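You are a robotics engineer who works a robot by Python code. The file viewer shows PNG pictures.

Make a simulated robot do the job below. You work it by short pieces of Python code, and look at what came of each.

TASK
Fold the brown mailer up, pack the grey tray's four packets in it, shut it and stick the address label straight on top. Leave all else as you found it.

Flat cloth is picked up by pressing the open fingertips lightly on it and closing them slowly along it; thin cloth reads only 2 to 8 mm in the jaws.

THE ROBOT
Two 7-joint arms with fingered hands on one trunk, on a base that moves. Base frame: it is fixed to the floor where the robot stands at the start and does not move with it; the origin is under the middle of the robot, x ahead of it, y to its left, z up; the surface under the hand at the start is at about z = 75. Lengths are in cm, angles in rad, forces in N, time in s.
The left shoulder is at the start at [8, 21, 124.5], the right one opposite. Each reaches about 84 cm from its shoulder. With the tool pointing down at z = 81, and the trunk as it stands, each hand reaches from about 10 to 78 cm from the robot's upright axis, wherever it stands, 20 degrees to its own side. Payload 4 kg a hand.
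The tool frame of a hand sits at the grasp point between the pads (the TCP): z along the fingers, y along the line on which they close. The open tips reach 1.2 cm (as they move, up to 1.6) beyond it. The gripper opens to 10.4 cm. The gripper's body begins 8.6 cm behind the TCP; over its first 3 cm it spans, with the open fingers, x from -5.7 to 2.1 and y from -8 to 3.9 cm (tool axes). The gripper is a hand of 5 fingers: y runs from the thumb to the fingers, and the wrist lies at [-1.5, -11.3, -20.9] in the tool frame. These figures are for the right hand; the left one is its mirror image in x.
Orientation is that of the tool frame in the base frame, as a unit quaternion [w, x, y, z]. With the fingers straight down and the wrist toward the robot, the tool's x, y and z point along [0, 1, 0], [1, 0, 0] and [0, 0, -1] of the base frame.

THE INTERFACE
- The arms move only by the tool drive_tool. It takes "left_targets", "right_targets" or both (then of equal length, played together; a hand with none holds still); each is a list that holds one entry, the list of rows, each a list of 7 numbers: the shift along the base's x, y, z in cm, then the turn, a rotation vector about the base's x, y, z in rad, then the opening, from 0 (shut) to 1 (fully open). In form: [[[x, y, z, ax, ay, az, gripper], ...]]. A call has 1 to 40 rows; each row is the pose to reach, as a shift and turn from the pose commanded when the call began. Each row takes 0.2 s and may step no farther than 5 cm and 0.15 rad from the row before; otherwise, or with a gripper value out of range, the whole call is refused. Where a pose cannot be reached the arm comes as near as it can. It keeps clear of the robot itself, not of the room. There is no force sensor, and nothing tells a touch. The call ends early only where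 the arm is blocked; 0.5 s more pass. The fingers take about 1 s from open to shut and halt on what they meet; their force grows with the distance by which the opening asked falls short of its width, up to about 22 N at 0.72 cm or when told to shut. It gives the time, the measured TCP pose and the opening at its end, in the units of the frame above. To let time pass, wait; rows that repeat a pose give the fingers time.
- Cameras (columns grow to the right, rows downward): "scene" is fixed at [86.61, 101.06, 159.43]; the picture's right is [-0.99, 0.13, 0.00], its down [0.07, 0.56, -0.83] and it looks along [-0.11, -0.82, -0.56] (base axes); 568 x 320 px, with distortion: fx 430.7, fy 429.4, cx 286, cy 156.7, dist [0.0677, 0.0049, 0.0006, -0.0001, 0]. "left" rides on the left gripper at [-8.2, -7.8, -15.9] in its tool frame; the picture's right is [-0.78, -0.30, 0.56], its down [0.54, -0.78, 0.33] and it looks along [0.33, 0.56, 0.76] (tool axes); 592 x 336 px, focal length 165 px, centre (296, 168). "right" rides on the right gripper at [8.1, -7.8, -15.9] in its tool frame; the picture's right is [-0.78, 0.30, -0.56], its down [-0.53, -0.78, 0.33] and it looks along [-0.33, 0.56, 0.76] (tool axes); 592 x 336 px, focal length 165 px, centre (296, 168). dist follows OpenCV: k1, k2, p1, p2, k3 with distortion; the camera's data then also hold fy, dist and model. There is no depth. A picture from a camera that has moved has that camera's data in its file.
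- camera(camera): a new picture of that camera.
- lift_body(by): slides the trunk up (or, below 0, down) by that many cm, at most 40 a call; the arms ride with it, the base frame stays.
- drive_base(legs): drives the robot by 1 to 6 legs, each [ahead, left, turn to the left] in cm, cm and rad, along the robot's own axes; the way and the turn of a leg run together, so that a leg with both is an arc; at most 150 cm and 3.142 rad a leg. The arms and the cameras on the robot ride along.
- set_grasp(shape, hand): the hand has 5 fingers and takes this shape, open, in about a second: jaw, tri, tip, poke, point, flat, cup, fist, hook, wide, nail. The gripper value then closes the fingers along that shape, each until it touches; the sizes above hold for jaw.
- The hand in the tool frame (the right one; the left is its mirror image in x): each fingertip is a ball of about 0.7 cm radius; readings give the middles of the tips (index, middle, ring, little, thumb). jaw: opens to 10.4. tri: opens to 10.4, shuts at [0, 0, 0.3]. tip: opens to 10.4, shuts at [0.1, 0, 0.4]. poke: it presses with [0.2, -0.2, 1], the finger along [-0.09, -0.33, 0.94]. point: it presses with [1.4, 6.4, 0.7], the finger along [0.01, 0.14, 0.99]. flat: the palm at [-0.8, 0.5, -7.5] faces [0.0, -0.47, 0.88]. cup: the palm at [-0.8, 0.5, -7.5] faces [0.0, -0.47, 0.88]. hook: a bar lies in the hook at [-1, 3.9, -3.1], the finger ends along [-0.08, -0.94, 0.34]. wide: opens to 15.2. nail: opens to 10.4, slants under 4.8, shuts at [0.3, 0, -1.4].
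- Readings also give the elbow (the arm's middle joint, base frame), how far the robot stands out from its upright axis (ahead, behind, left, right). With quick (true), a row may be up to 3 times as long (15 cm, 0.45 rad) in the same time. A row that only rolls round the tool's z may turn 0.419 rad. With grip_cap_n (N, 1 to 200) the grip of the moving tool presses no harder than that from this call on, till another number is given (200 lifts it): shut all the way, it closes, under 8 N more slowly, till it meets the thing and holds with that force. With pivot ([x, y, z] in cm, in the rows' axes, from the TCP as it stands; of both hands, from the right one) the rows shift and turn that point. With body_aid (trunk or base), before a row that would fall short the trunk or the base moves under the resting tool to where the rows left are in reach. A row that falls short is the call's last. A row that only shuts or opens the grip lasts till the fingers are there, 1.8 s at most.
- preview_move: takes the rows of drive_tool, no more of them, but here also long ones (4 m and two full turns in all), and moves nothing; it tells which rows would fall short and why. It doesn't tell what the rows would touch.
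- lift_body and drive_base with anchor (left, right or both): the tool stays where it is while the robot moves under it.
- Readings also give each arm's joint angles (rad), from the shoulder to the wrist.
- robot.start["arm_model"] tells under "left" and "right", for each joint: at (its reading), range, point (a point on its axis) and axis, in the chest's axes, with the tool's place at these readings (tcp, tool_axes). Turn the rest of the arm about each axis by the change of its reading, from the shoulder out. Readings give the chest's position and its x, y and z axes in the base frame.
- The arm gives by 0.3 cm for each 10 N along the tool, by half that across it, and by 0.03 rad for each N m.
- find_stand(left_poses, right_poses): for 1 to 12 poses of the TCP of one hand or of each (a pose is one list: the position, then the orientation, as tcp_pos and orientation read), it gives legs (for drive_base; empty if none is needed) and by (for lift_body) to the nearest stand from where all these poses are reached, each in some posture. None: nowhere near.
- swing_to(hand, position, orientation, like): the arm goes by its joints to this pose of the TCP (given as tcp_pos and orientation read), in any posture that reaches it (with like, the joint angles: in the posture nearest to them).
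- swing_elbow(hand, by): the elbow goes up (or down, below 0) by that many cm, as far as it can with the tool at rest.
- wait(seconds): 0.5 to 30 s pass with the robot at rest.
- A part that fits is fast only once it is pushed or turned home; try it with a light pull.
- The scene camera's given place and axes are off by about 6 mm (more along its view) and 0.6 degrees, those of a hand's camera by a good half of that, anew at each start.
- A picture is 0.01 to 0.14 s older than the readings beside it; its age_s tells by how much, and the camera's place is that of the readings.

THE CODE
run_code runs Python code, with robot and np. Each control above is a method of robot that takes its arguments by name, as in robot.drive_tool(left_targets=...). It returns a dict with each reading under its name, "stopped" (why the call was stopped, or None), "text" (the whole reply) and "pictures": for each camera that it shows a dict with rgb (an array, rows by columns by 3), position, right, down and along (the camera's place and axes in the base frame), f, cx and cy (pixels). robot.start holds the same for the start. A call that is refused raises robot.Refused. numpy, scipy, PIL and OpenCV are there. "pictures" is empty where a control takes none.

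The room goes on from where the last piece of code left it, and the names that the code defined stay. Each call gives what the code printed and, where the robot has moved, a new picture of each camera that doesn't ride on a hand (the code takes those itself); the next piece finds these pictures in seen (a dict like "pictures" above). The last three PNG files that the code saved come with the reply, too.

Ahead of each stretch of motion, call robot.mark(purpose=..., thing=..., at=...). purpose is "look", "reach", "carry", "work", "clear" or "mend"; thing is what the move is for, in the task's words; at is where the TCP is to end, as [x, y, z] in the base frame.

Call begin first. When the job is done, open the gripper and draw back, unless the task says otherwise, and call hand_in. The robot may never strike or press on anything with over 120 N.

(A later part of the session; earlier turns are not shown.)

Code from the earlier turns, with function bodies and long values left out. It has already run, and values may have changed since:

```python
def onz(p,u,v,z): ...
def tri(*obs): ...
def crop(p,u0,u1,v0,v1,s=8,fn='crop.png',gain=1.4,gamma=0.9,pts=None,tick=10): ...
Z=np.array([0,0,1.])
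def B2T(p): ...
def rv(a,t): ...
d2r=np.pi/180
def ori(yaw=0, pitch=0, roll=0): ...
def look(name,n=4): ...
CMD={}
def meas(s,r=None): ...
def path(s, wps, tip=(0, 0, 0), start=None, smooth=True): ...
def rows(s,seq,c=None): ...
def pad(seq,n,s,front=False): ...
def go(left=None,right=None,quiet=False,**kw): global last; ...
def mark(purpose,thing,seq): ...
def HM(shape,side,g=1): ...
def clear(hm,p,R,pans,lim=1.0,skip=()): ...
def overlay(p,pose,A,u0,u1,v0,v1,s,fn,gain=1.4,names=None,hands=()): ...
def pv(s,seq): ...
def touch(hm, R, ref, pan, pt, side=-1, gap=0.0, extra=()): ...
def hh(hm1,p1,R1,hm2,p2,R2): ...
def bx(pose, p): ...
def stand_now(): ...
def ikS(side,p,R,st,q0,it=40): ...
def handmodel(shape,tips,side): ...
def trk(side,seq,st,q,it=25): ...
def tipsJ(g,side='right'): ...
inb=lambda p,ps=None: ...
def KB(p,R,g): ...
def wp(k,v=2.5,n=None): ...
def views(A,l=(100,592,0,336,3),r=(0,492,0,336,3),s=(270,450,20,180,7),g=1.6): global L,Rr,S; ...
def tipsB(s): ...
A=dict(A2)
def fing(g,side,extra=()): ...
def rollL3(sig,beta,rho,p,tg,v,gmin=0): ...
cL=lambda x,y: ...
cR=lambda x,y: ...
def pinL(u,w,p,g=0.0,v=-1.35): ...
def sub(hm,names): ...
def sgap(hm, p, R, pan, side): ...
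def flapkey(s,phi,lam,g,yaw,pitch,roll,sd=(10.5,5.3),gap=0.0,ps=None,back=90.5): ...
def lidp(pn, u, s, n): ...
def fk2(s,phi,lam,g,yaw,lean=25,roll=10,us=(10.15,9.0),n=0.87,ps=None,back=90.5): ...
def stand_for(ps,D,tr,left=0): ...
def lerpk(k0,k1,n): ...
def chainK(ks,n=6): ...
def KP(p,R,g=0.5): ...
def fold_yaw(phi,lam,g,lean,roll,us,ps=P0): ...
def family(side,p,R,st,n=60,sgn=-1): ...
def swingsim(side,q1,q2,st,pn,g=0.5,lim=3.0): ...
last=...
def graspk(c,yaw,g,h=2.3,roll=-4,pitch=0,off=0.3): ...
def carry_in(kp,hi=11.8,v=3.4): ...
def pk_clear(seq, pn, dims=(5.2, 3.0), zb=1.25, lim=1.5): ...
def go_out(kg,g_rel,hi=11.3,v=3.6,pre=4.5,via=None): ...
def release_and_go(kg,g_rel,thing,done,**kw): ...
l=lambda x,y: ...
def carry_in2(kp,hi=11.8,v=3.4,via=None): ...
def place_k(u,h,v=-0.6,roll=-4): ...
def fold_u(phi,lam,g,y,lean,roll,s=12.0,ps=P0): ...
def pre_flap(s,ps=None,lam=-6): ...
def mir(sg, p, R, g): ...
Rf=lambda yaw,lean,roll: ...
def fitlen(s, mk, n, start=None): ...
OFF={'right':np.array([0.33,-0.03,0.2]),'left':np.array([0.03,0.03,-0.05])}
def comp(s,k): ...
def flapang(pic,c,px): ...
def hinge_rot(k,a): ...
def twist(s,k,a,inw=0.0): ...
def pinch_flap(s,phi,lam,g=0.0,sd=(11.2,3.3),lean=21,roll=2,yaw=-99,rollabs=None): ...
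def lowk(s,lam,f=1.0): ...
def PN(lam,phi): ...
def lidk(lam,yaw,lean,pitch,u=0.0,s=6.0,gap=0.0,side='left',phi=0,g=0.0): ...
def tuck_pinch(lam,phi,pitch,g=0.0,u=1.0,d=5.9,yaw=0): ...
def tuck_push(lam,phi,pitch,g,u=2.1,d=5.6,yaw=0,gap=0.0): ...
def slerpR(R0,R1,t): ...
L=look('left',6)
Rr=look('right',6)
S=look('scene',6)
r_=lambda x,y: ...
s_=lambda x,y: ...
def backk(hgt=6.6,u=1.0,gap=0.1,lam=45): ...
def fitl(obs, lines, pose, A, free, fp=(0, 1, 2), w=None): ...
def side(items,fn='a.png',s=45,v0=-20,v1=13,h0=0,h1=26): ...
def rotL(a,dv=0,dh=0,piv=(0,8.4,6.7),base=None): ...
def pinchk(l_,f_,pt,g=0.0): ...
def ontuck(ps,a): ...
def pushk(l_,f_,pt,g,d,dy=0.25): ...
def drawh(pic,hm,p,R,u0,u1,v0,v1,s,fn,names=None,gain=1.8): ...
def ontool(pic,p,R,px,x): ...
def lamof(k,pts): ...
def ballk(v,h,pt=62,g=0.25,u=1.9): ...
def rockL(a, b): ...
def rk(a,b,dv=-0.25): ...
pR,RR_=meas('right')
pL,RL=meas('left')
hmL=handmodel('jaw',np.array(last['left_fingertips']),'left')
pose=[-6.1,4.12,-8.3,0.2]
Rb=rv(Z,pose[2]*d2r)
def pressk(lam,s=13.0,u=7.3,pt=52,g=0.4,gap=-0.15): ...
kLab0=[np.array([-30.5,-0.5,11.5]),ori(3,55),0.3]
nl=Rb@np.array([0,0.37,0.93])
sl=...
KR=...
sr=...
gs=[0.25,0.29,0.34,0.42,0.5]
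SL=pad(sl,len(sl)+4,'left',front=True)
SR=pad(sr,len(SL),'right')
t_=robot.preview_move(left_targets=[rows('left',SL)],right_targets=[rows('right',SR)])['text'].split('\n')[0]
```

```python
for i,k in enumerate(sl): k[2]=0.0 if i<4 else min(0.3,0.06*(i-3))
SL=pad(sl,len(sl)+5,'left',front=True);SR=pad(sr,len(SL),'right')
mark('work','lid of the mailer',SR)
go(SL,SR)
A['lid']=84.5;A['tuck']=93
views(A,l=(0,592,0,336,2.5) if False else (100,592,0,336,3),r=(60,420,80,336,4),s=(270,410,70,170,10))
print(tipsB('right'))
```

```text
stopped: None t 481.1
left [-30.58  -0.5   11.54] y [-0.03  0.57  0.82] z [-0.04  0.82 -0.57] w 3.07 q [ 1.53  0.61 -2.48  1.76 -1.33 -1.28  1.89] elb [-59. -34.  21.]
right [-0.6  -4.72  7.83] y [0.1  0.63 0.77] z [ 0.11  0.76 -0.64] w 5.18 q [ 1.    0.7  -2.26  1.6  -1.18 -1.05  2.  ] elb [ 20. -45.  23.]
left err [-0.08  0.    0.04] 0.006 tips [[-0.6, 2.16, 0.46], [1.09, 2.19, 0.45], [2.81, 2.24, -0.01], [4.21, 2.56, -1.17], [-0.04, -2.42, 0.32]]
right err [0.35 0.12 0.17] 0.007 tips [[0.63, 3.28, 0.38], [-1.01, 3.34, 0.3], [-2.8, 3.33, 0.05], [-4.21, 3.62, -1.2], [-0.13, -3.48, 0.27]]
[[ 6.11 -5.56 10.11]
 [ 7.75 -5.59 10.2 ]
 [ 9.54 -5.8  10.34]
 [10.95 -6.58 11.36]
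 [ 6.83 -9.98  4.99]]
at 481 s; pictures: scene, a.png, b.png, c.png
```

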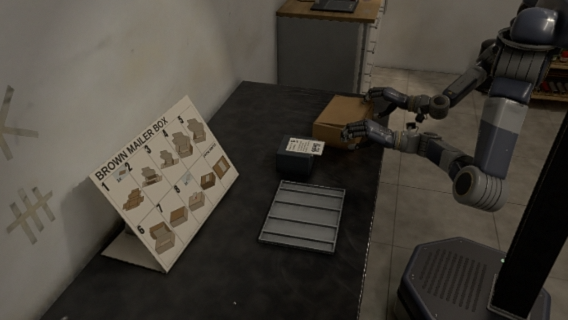

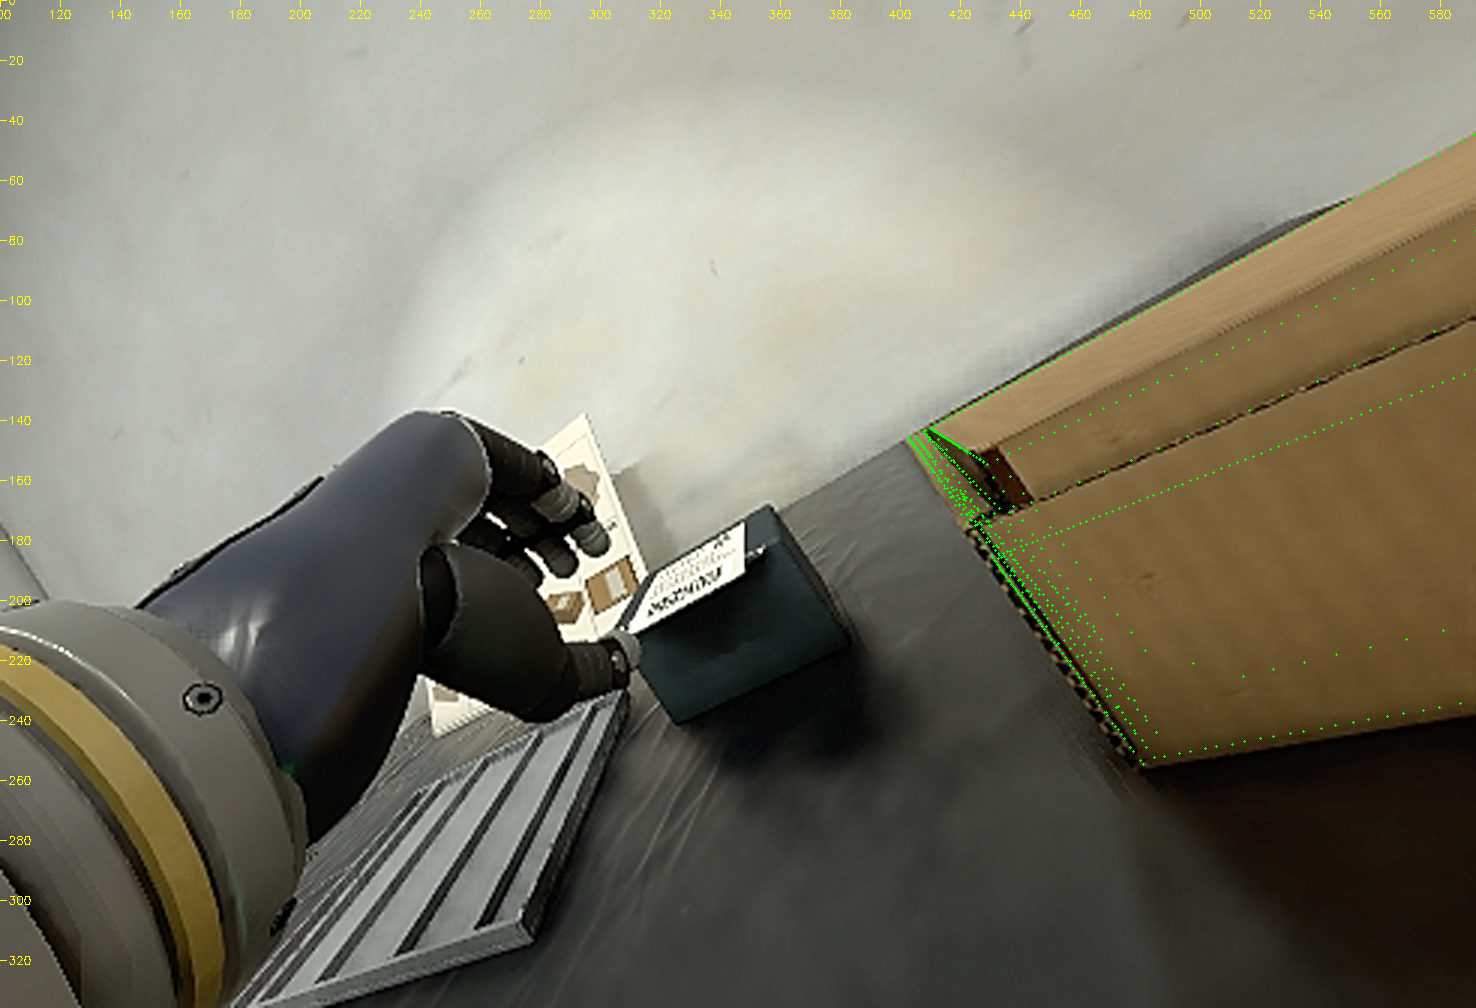

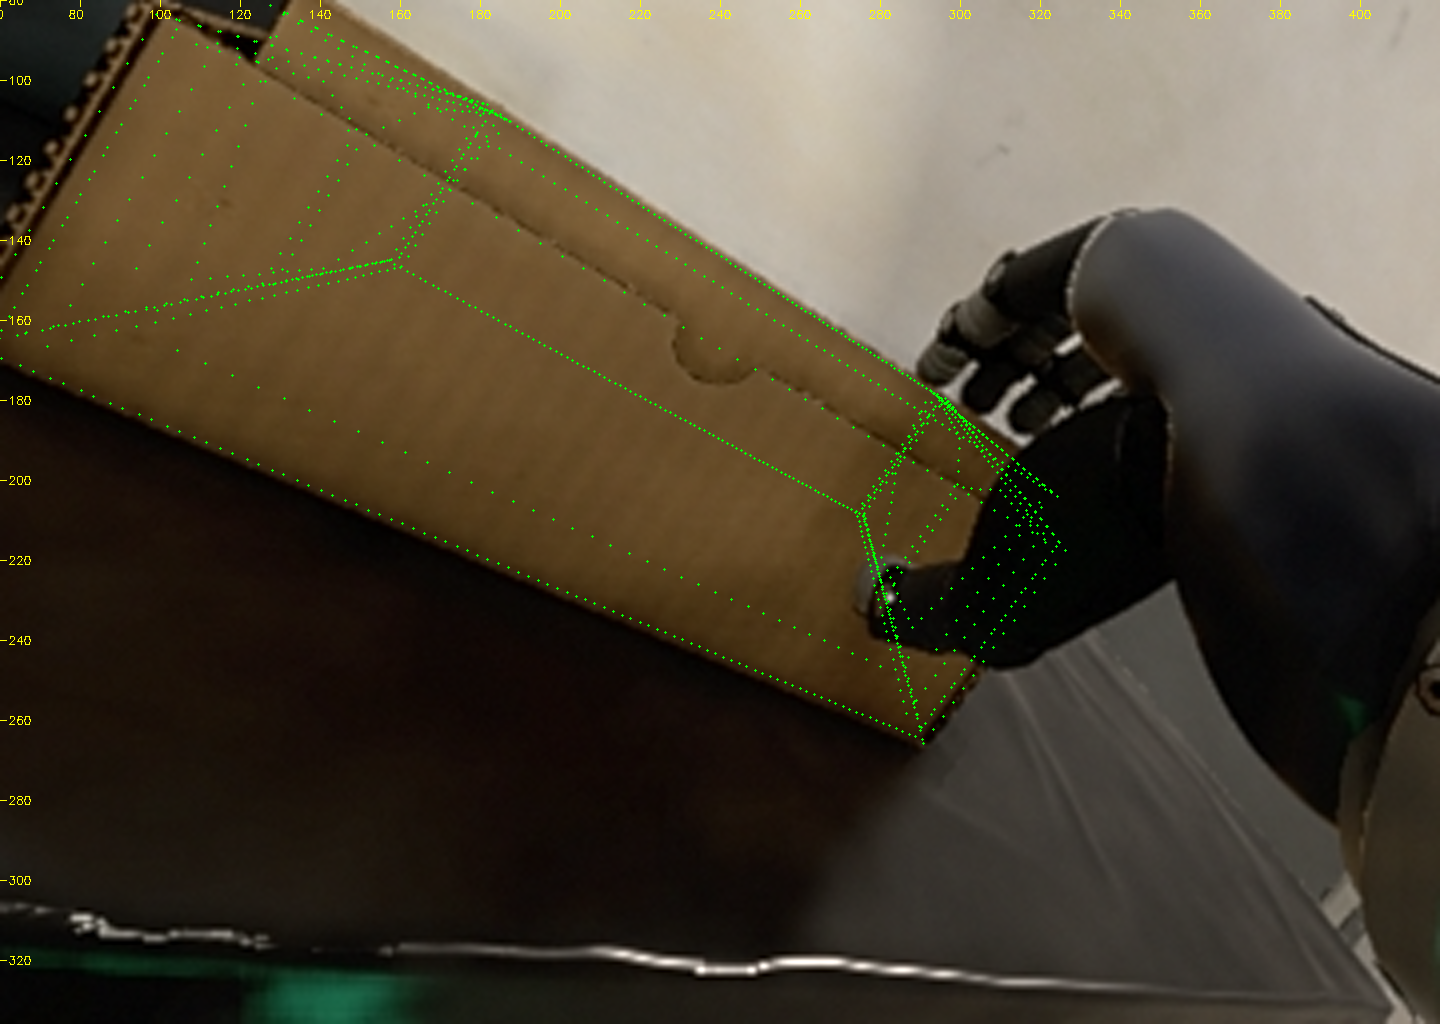

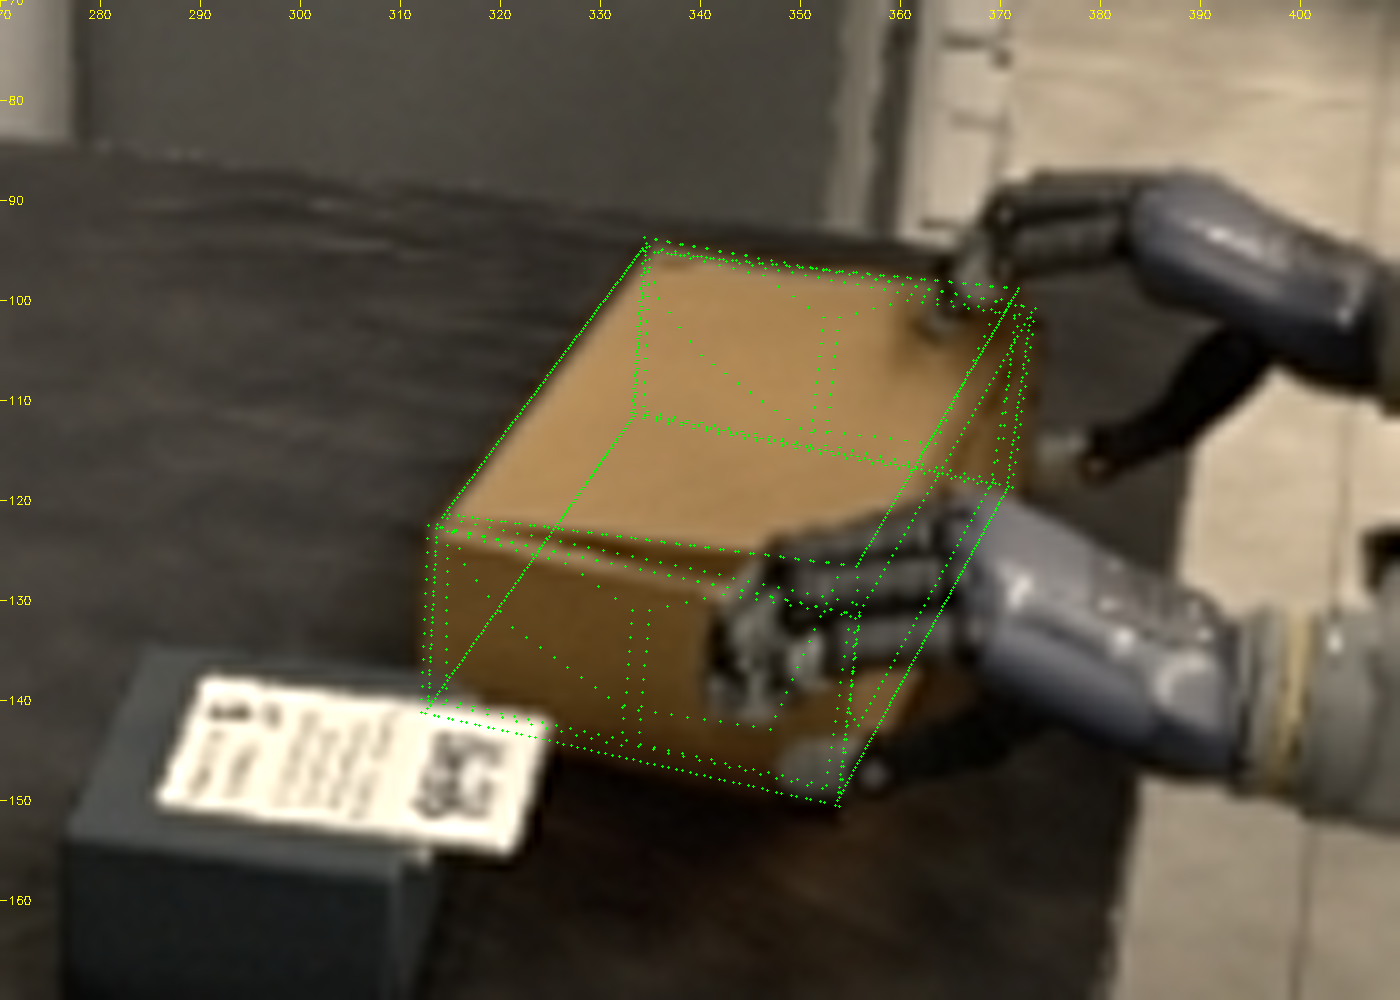

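```python
L_lab2=L;S_lab2=S
crop(L,295,395,155,250,s=13,fn='a.png',gain=1.3,gamma=0.7)
crop(S,270,335,125,180,s=20,fn='b.png',gain=1.15,gamma=0.7)
crop(Rr,0,160,0,140,s=8,fn='c.png',gain=1.5,gamma=0.7)
```

```text
at 481 s; pictures: a.png, b.png, c.png
```

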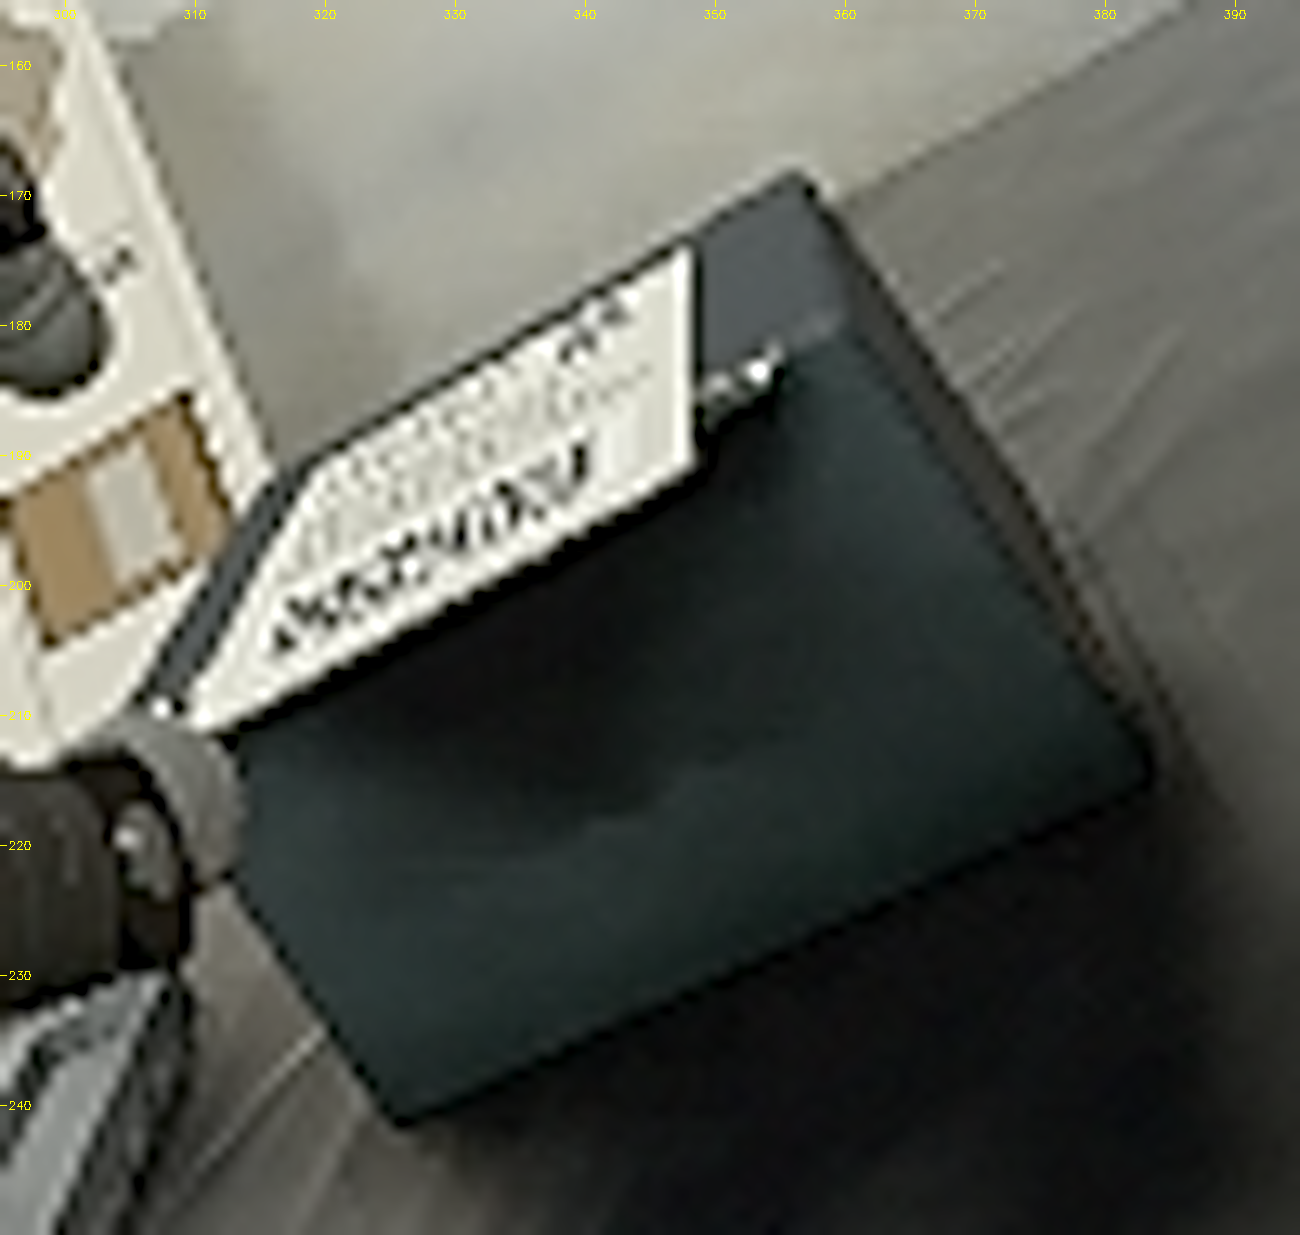

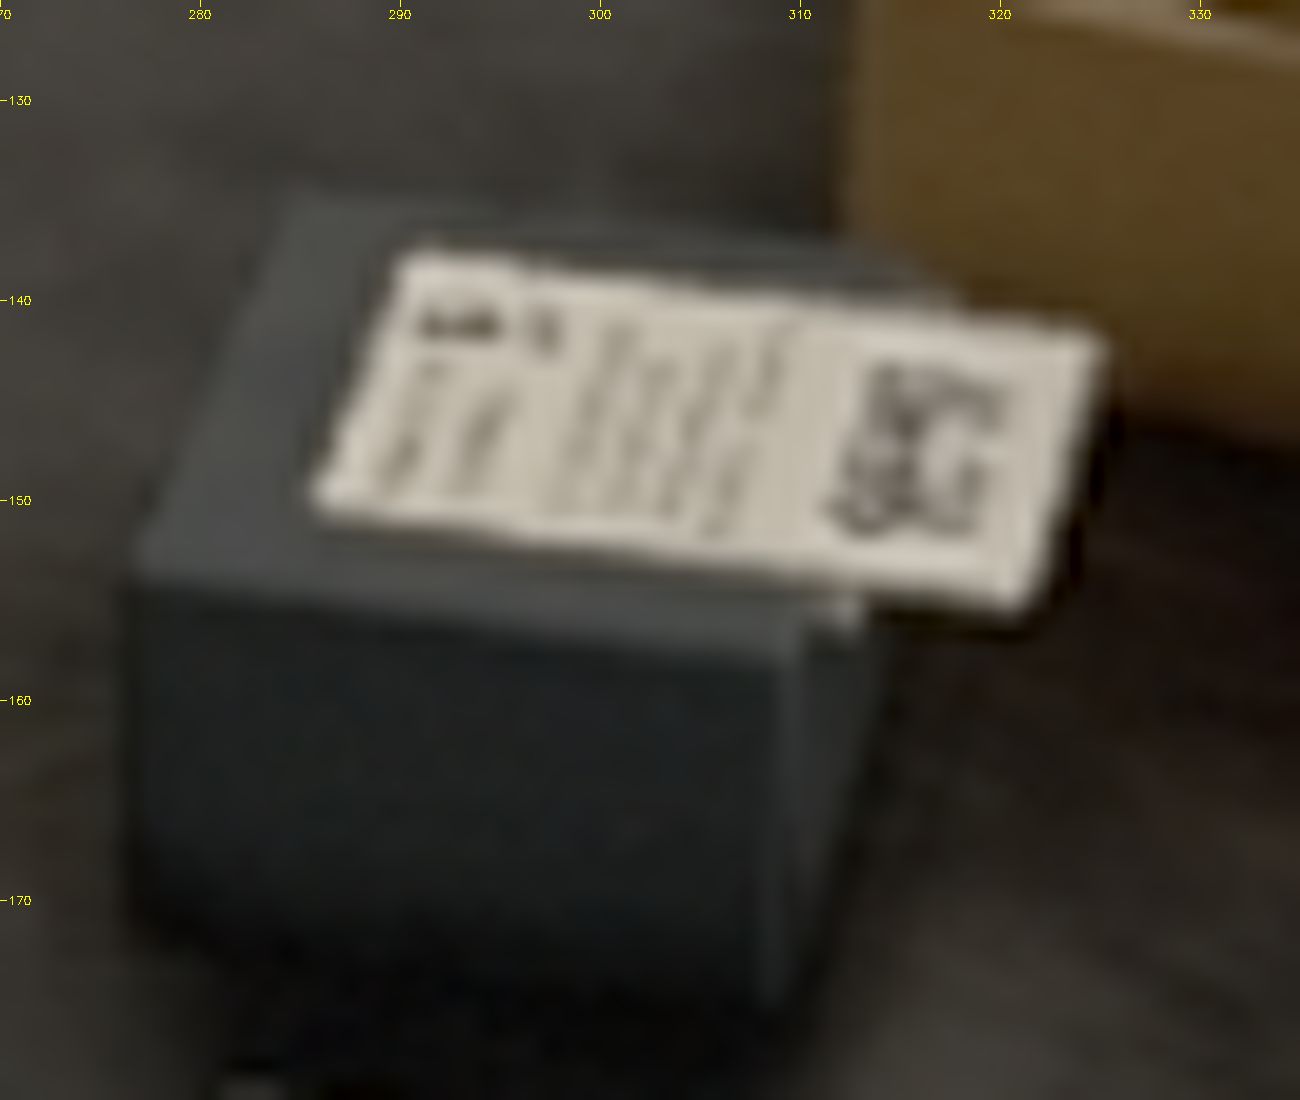

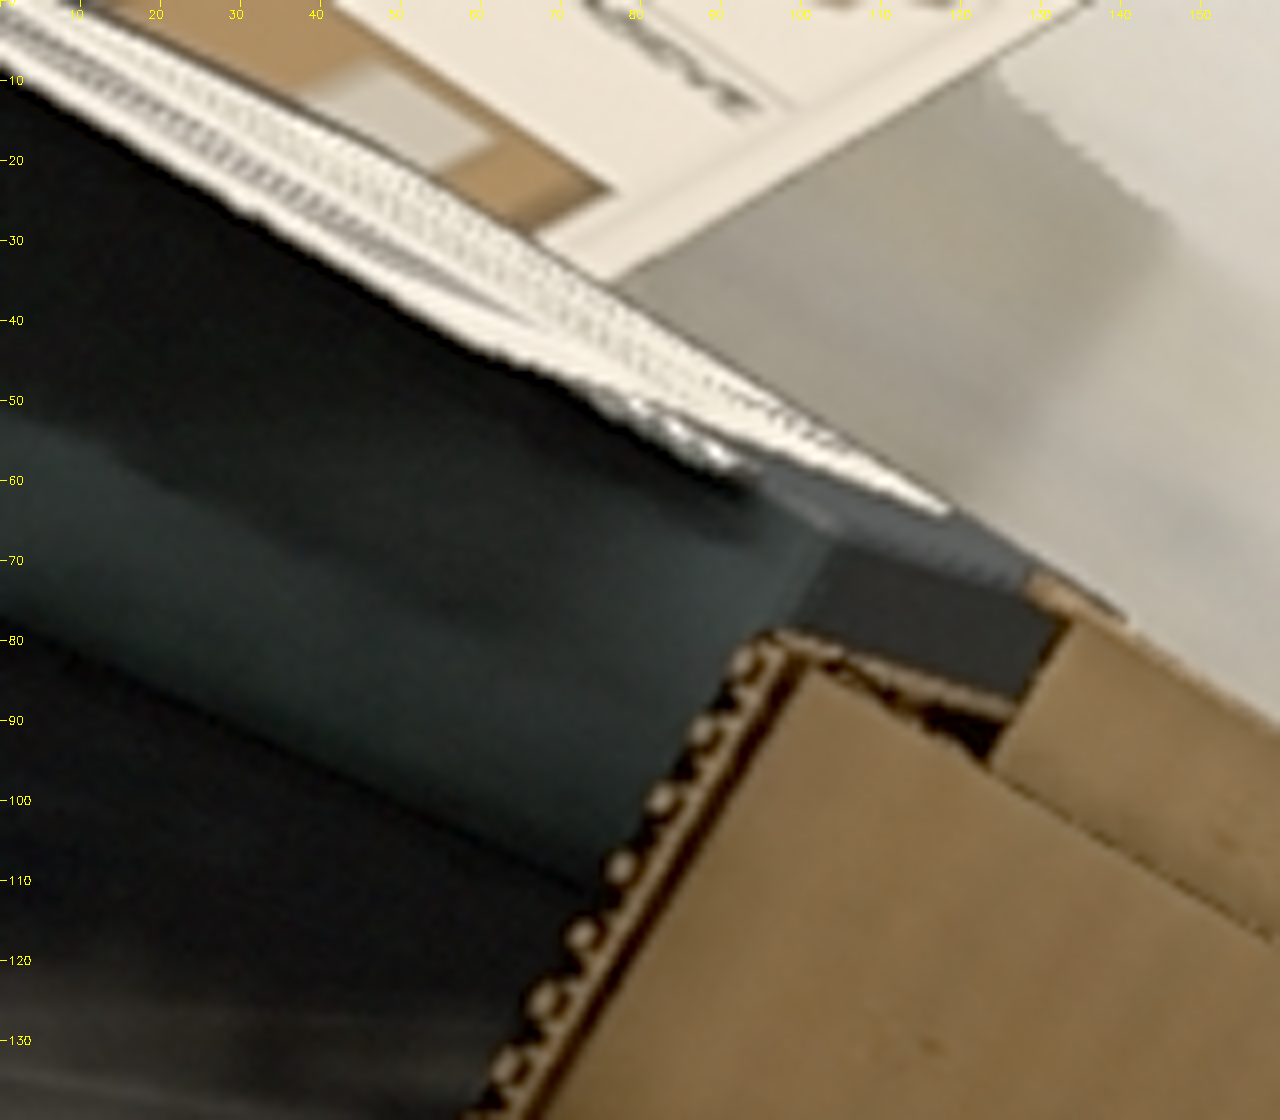

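```python
for nm,ob in (('FR',[(L,348.3,173.3),(S,290.2,137.3),(Rr,119,64)]),('FR LS',[(L,348.3,173.3),(S,290.2,137.3)]),('NR',[(L,348.6,190.5),(S,325.5,141.7)]),('FL',[(L,319,191),(S,285.2,150.3)]),('bar R',[(L,354.5,183.8),(Rr,93,58.5)]),('bar L',[(L,307.3,209.4),(S,312.5,156)]),('disp far R',[(L,356.3,168.3),(S,284.5,134.7),(Rr,141.5,77.5)]),('disp near R',[(L,360.5,179.8),(Rr,105,67.5)])):
    X_,r=tri(*ob);print(nm,B2T(X_).round(2),r)
for px in((290.2,137.3),(325.5,141.7),(285.2,150.3),(321.5,155.5),(312.5,156)): print(px,B2T(onz(S,*px,75+7.8)).round(2))
for px in((348.3,173.3),(348.6,190.5),(319,191),(313,210.6),(354.5,183.8)): print('L',px,B2T(onz(L,*px,75+7.8)).round(2))
for px in((383.5,215.3),(325.5,242)): print('L foot',px,B2T(onz(L,*px,75)).round(2))
```

```text
FR [-27.67  18.91   7.82] [array([-0.8,  0.5]), array([ 0.1, -0.3]), array([0.8, 1.1])]
FR LS [-27.54  18.98   7.73] [array([0. , 0.5]), array([-0. , -0.3])]
NR [-27.07   7.12   7.58] [array([0. , 0.4]), array([-0.1, -0.2])]
FL [-35.37  18.62   7.67] [array([-0. ,  0.5]), array([-0.1, -0.4])]
bar R [-26.17  10.13   7.57] [array([-0.4, -1.3]), array([-1.8,  0.9])]
bar L [-35.95   9.6    7.43] [array([-0. ,  0.6]), array([-0.1, -0.3])]
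disp far R [-25.77  21.46   7.47] [array([-0.1, -0.1]), array([-0.1, -0.7]), array([-1.6,  0.6])]
disp near R [-25.11  10.57   7.44] [array([-0.2, -0.5]), array([-0.6,  0.4])]
(290.2, 137.3) [-27.83  18.9    7.8 ]
(325.5, 141.7) [-27.51   7.04   7.8 ]
(285.2, 150.3) [-35.75  18.49   7.8 ]
(321.5, 155.5) [-35.68   6.76   7.8 ]
(312.5, 156) [-36.66   9.42   7.8 ]
L (348.3, 173.3) [-27.51  19.1    7.8 ]
L (348.6, 190.5) [-26.91   6.53   7.8 ]
L (319, 191) [-35.23  18.43   7.8 ]
L (313, 210.6) [-33.31   6.03   7.8 ]
L (354.5, 183.8) [-25.95   8.33   7.8 ]
L foot (383.5, 215.3) [-25.43  11.43   0.  ]
L foot (325.5, 242) [-37.21  10.84   0.  ]
at 481 s; pictures: none, as the robot has not moved
```

```python
pR,RR_=meas('right');OFF['right']=pR-CMD['right'][0];pL,RL=meas('left');OFF['left']=pL-CMD['left'][0]
LYAW=2.4;Rlab=ori(LYAW,66);Pn=np.array([-31.0,6.96,7.6]);ev=rv(Z,LYAW*d2r)@np.array([0,1.,0])
kPin=[Pn+ev*1.2-Rlab@[0.25,0.4,0.3],Rlab,0.3]
kPre=[kPin[0]-ev*3.2+[0,0,0.25],Rlab,0.3]
sl=path('left',[wp(comp('left',kPre),1.8),wp(comp('left',kPin),1.1)])
c0=CMD['right']
kHome=[c0[0]+[0,0,-1.9]+Rb@[0,-0.1,0],c0[1],0.5]
kUp=[c0[0]+[0,0,2.5]+Rb@[0.5,-0.6,0],c0[1],0.5]
kHov=comp('right',KB((9.5,0.5,14.0),ori(48,30),0.0))
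sr=path('right',[wp(kHome,0.7)]);sr=sr+[sr[-1]]
sr2=path('right',[wp(kUp,2.2),(kUp[0]+Rb@[0.5,1.0,2.6],slerpR(c0[1],kHov[1],0.35),0.35,2.5),wp(kHov,2.5)],start=sr[-1])
sr=sr+sr2
n=max(len(sr),len(sl));SR=pad(sr,n,'right');SL=pad(sl,n,'left')
for i,(k,kl) in enumerate(zip(SR,SL)):
    hm=HM('jaw','right',k[2]);hl_=HM('jaw','left',kl[2])
    print(i,inb(k[0]+OFF['right']).round(1),round(k[2],2),clear(hm,k[0]+OFF['right'],k[1],PN(90,90),0.8),'|',kl[0].round(1),clear(hl_,kl[0],kl[1],PN(90,90),2.0),hh(hm,k[0],k[1],hl_,kl[0],kl[1]))
print(robot.preview_move(left_targets=[rows('left',SL)],right_targets=[rows('right',SR)])['text'].split('\n')[0])
print(trk('right',SR,stand_now(),np.array(last['right_joint angles'])),trk('left',SL,stand_now(),np.array(last['left_joint angles'])))
```

```text
0 [ 6.7 -8.   7.2] 0.5 ['lid-middle 0.6'] | [-30.5   0.9  10. ] [] cam/cam 5.7
1 [ 6.7 -8.   6.6] 0.5 ['lid-middle -0.1'] | [-30.5   2.3   8.8] [] cam/cam 6.4
2 [ 6.7 -8.1  5.9] 0.5 ['front-little 0.7', 'lid-middle -0.7', 'tuck-little 0.6', 'dR-little 0.6', 'tR-little 0.6', 'iR-little 0.6'] | [-30.5   3.5   7.9] [] cam/cam 7.3
3 [ 6.7 -8.1  5.9] 0.5 ['front-little 0.7', 'lid-middle -0.7', 'tuck-little 0.6', 'dR-little 0.6', 'tR-little 0.6', 'iR-little 0.6'] | [-30.6   4.7   7.5] ['disp-index 1.1'] cam/cam 8.3
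4 [ 7.  -8.4  8.3] 0.5 [] | [-30.6   5.8   7.4] ['disp-middle 0.6'] cam/cam 10.3
5 [ 7.2 -8.6 10.2] 0.5 [] | [-30.6   6.8   7.3] ['disp-thumb 0.2'] cam/cam 12.1
6 [ 7.4 -8.4 11.6] 0.44 [] | [-30.7   7.7   7.3] ['disp-thumb -0.7'] cam/cam 15.4
7 [ 7.6 -7.9 12.6] 0.38 [] | [-30.7   7.7   7.3] ['disp-thumb -0.7'] cam/cam 17.9
8 [ 7.9 -7.2 13.1] 0.31 [] | [-30.7   7.7   7.3] ['disp-thumb -0.7'] thumb/cam 20.0
9 [ 8.2 -6.  13.5] 0.23 [] | [-30.7   7.7   7.3] ['disp-thumb -0.7'] thumb/cam 21.2
10 [ 8.6 -4.2 13.8] 0.16 [] | [-30.7   7.7   7.3] ['disp-thumb -0.7'] index/cam 22.3
11 [ 9.  -2.  13.9] 0.08 [] | [-30.7   7.7   7.3] ['disp-thumb -0.7'] index/cam 23.6
12 [ 9.5  0.5 14. ] 0.0 [] | [-30.7   7.7   7.3] ['disp-thumb -0.7'] index/cam 25.4
every row is in reach
(np.float64(0.0), np.float64(0.31), 42, array([ 0.8212737 ,  1.24712106, -1.83618753,  1.26257362, -0.4737444 ,
        0.41134869,  1.64228695])) (np.float64(0.0), np.float64(0.16), 27, array([ 1.24731636,  0.44589812, -2.04841154,  1.24612304, -1.66525239,
       -1.15184342,  2.25883339]))
at 481 s; pictures: scene
```

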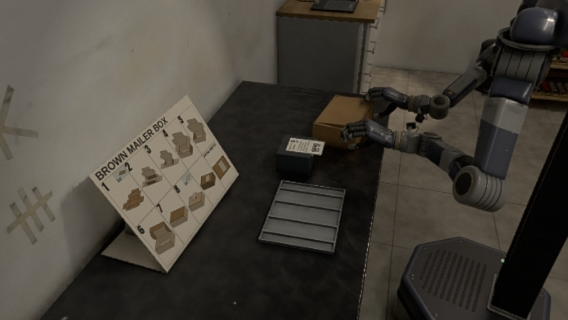

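```python
kPlace=[bx(pose,(1.5,-4.7,9.6))-(Rb@ori(0,66))@[0.25,0.4,0.3],Rb@ori(0,66),0.0];hmL0=HM('jaw','left',0);hmR0=HM('jaw','right',0)
qR=np.array(last['right_joint angles']);st=stand_now()
for yw,pt,rl in((10,5,0),(10,15,10),(20,5,10),(20,20,0),(30,10,0),(0,15,20),(0,30,25),(10,30,15),(25,35,0)):
    kH=KB((7,2.5,14.5),ori(yw,pt,rl),0.0);kP=KB((1.5,3.6,9.3),ori(yw,pt,rl),0.0)
    s_=path('right',[wp(kUp,2.2),wp(kH,2.5),wp(kP,2.5)]);q_=qR.copy();m6=9
    for k in s_:
        q_,ep,er,mg=ikS('right',k[0],k[1],st,q_,25);m6=min(m6,-q_[5])
    print(yw,pt,rl,'min -q6 %.2f'%m6,q_.round(2),hh(hmR0,kP[0],kP[1],hmL0,kPlace[0],kPlace[1]),'cam',inb(kH[0]+kH[1]@[8.1,-7.8,-15.9]).round(0),pv('right',s_)[:60])
```

```text
10 5 0 min -q6 0.78 [ 0.29  0.96 -1.27  1.21  0.49 -0.97  0.63] thumb/middle 4.5 cam [ 1. -8. 30.] every row is in reach
10 15 10 min -q6 0.70 [ 0.45  0.85 -1.33  1.3   0.43 -0.71  0.72] thumb/middle 3.8 cam [  3. -10.  29.] every row is in reach
20 5 10 min -q6 0.68 [ 0.39  1.03 -1.35  1.13  0.97 -0.77  0.29] thumb/middle 4.9 cam [ 5. -8. 31.] every row is in reach
20 20 0 min -q6 0.60 [ 0.49  0.85 -1.39  1.32  0.39 -0.61  0.54] thumb/middle 3.1 cam [  4. -12.  27.] every row is in reach
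30 10 0 min -q6 0.59 [ 0.42  1.01 -1.39  1.19  0.9  -0.7   0.13] thumb/middle 4.3 cam [  5. -11.  29.] every row is in reach
0 15 20 min -q6 0.71 [ 0.47  0.77 -1.28  1.32  0.3  -0.71  0.97] wrist/index 3.5 cam [ 4. -9. 30.] every row is in reach
0 30 25 min -q6 0.48 [ 0.51  0.52 -1.2   1.36 -0.25 -0.48  1.26] wrist/palm 0.3 cam [  4. -12.  27.] every row is in reach
10 30 15 min -q6 0.44 [ 0.57  0.64 -1.34  1.35 -0.01 -0.44  0.98] wrist/index 1.5 cam [  4. -13.  26.] every row is in reach
25 35 0 min -q6 0.22 [ 0.64  0.79 -1.56  1.31 -0.04 -0.22  0.9 ] cam/palm 1.3 cam [  6. -15.  23.] every row is in reach
at 481 s; pictures: scene
```

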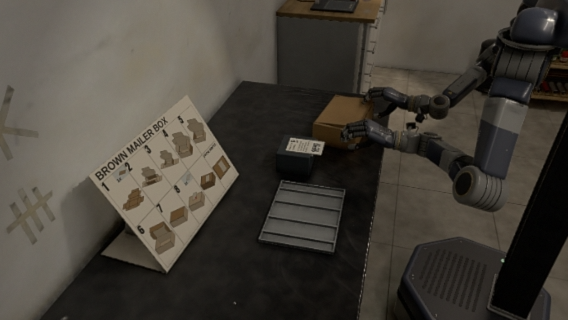

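```python
kHov=comp('right',KB((9.0,2.5,15.0),ori(6,4,3),0.06))
sr=path('right',[wp(kHome,0.7)]);sr=sr+[sr[-1]]
sr2=path('right',[wp(kUp,2.2),(kUp[0]+Rb@[0.5,0.9,2.6],slerpR(c0[1],kHov[1],0.3),0.4,2.5),wp(kHov,2.5)],start=sr[-1])
sr=sr+sr2
n=len(sr);SL=fitlen('left',sl,n-2);SL=pad(SL,n,'left',front=True)
for i,(k,kl) in enumerate(zip(sr,SL)):
    hm=HM('jaw','right',k[2]);hl_=HM('jaw','left',kl[2])
    print(i,inb(k[0]+OFF['right']).round(1),round(k[2],2),clear(hm,k[0]+OFF['right'],k[1],PN(90,90),0.8),'|',kl[0].round(1),hh(hm,k[0],k[1],hl_,kl[0],kl[1]))
t_=robot.preview_move(left_targets=[rows('left',SL)],right_targets=[rows('right',sr)])['text'].split('\n')[0];print(t_)
if t_.startswith('every'):
    mark('work','lid of the mailer',sr[:4])
    go(SL,sr)
    A['lid']=90;A['tuck']=90
    L=look('left');Rr=look('right');S=look('scene')
    crop(L,240,400,140,260,s=9,fn='a.png',gain=1.3,gamma=0.75);overlay(Rr,pose,A,100,500,60,336,3.5,'b.png',1.5,names=['lid','front','tL','tR']);crop(S,270,410,70,180,s=10,fn='c.png',gain=1.6)
```

```text
0 [ 6.7 -8.   7.2] 0.5 ['lid-middle 0.6'] | [-30.5  -0.5  11.5] cam/cam 5.6
1 [ 6.7 -8.   6.6] 0.5 ['lid-middle -0.1'] | [-30.5  -0.5  11.5] cam/cam 5.8
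2 [ 6.7 -8.1  5.9] 0.5 ['front-little 0.7', 'lid-middle -0.7', 'tuck-little 0.6', 'dR-little 0.6', 'tR-little 0.6', 'iR-little 0.6'] | [-30.5   0.4  10.6] cam/cam 5.8
3 [ 6.7 -8.1  5.9] 0.5 ['front-little 0.7', 'lid-middle -0.7', 'tuck-little 0.6', 'dR-little 0.6', 'tR-little 0.6', 'iR-little 0.6'] | [-30.5   1.3   9.7] cam/cam 5.9
4 [ 6.9 -8.5  8.1] 0.5 [] | [-30.5   2.2   8.9] cam/cam 6.9
5 [ 7.2 -8.6  9.9] 0.5 [] | [-30.5   3.    8.3] cam/cam 8.5
6 [ 7.4 -8.4 11.5] 0.46 [] | [-30.5   3.8   7.8] cam/cam 11.3
7 [ 7.6 -7.8 12.7] 0.41 [] | [-30.6   4.5   7.6] cam/cam 14.3
8 [ 7.9 -7.  13.4] 0.35 [] | [-30.6   5.2   7.5] cam/cam 16.8
9 [ 8.2 -5.5 14. ] 0.28 [] | [-30.6   5.9   7.4] cam/cam 19.0
10 [ 8.5 -3.3 14.5] 0.2 [] | [-30.6   6.5   7.4] cam/cam 21.1
11 [ 8.7 -0.6 14.9] 0.13 [] | [-30.7   7.1   7.3] cam/cam 23.4
12 [ 9.   2.5 15. ] 0.06 [] | [-30.7   7.7   7.3] cam/cam 26.0
every row is in reach
stopped: None t 484.9
left [-30.78   7.73   7.48] y [-0.02  0.41  0.91] z [-0.04  0.91 -0.41] w 3.07 q [ 1.23  0.49 -2.09  1.26 -1.6  -1.2   2.25] elb [-54. -31.  19.]
right [ 3.06  5.18 14.84] y [0.05 1.   0.07] z [-0.05  0.07 -1.  ] w 0.54 q [ 0.55  1.4  -1.72  1.39  0.92 -0.83  0.9 ] elb [ 23. -31.  40.]
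left err [-0.08  0.    0.16] 0.005 tips [[-0.6, 2.16, 0.46], [1.09, 2.19, 0.45], [2.81, 2.24, -0.01], [4.21, 2.56, -1.17], [-0.04, -2.42, 0.32]]
right err [0.25 0.   0.01] 0.004 tips [[0.56, 0.7, 0.3], [-1.06, 0.86, 0.25], [-2.81, 1.1, -0.02], [-4.22, 1.27, -1.19], [0.0, -0.54, 0.15]]
at 485 s; pictures: scene, a.png, b.png, c.png
```

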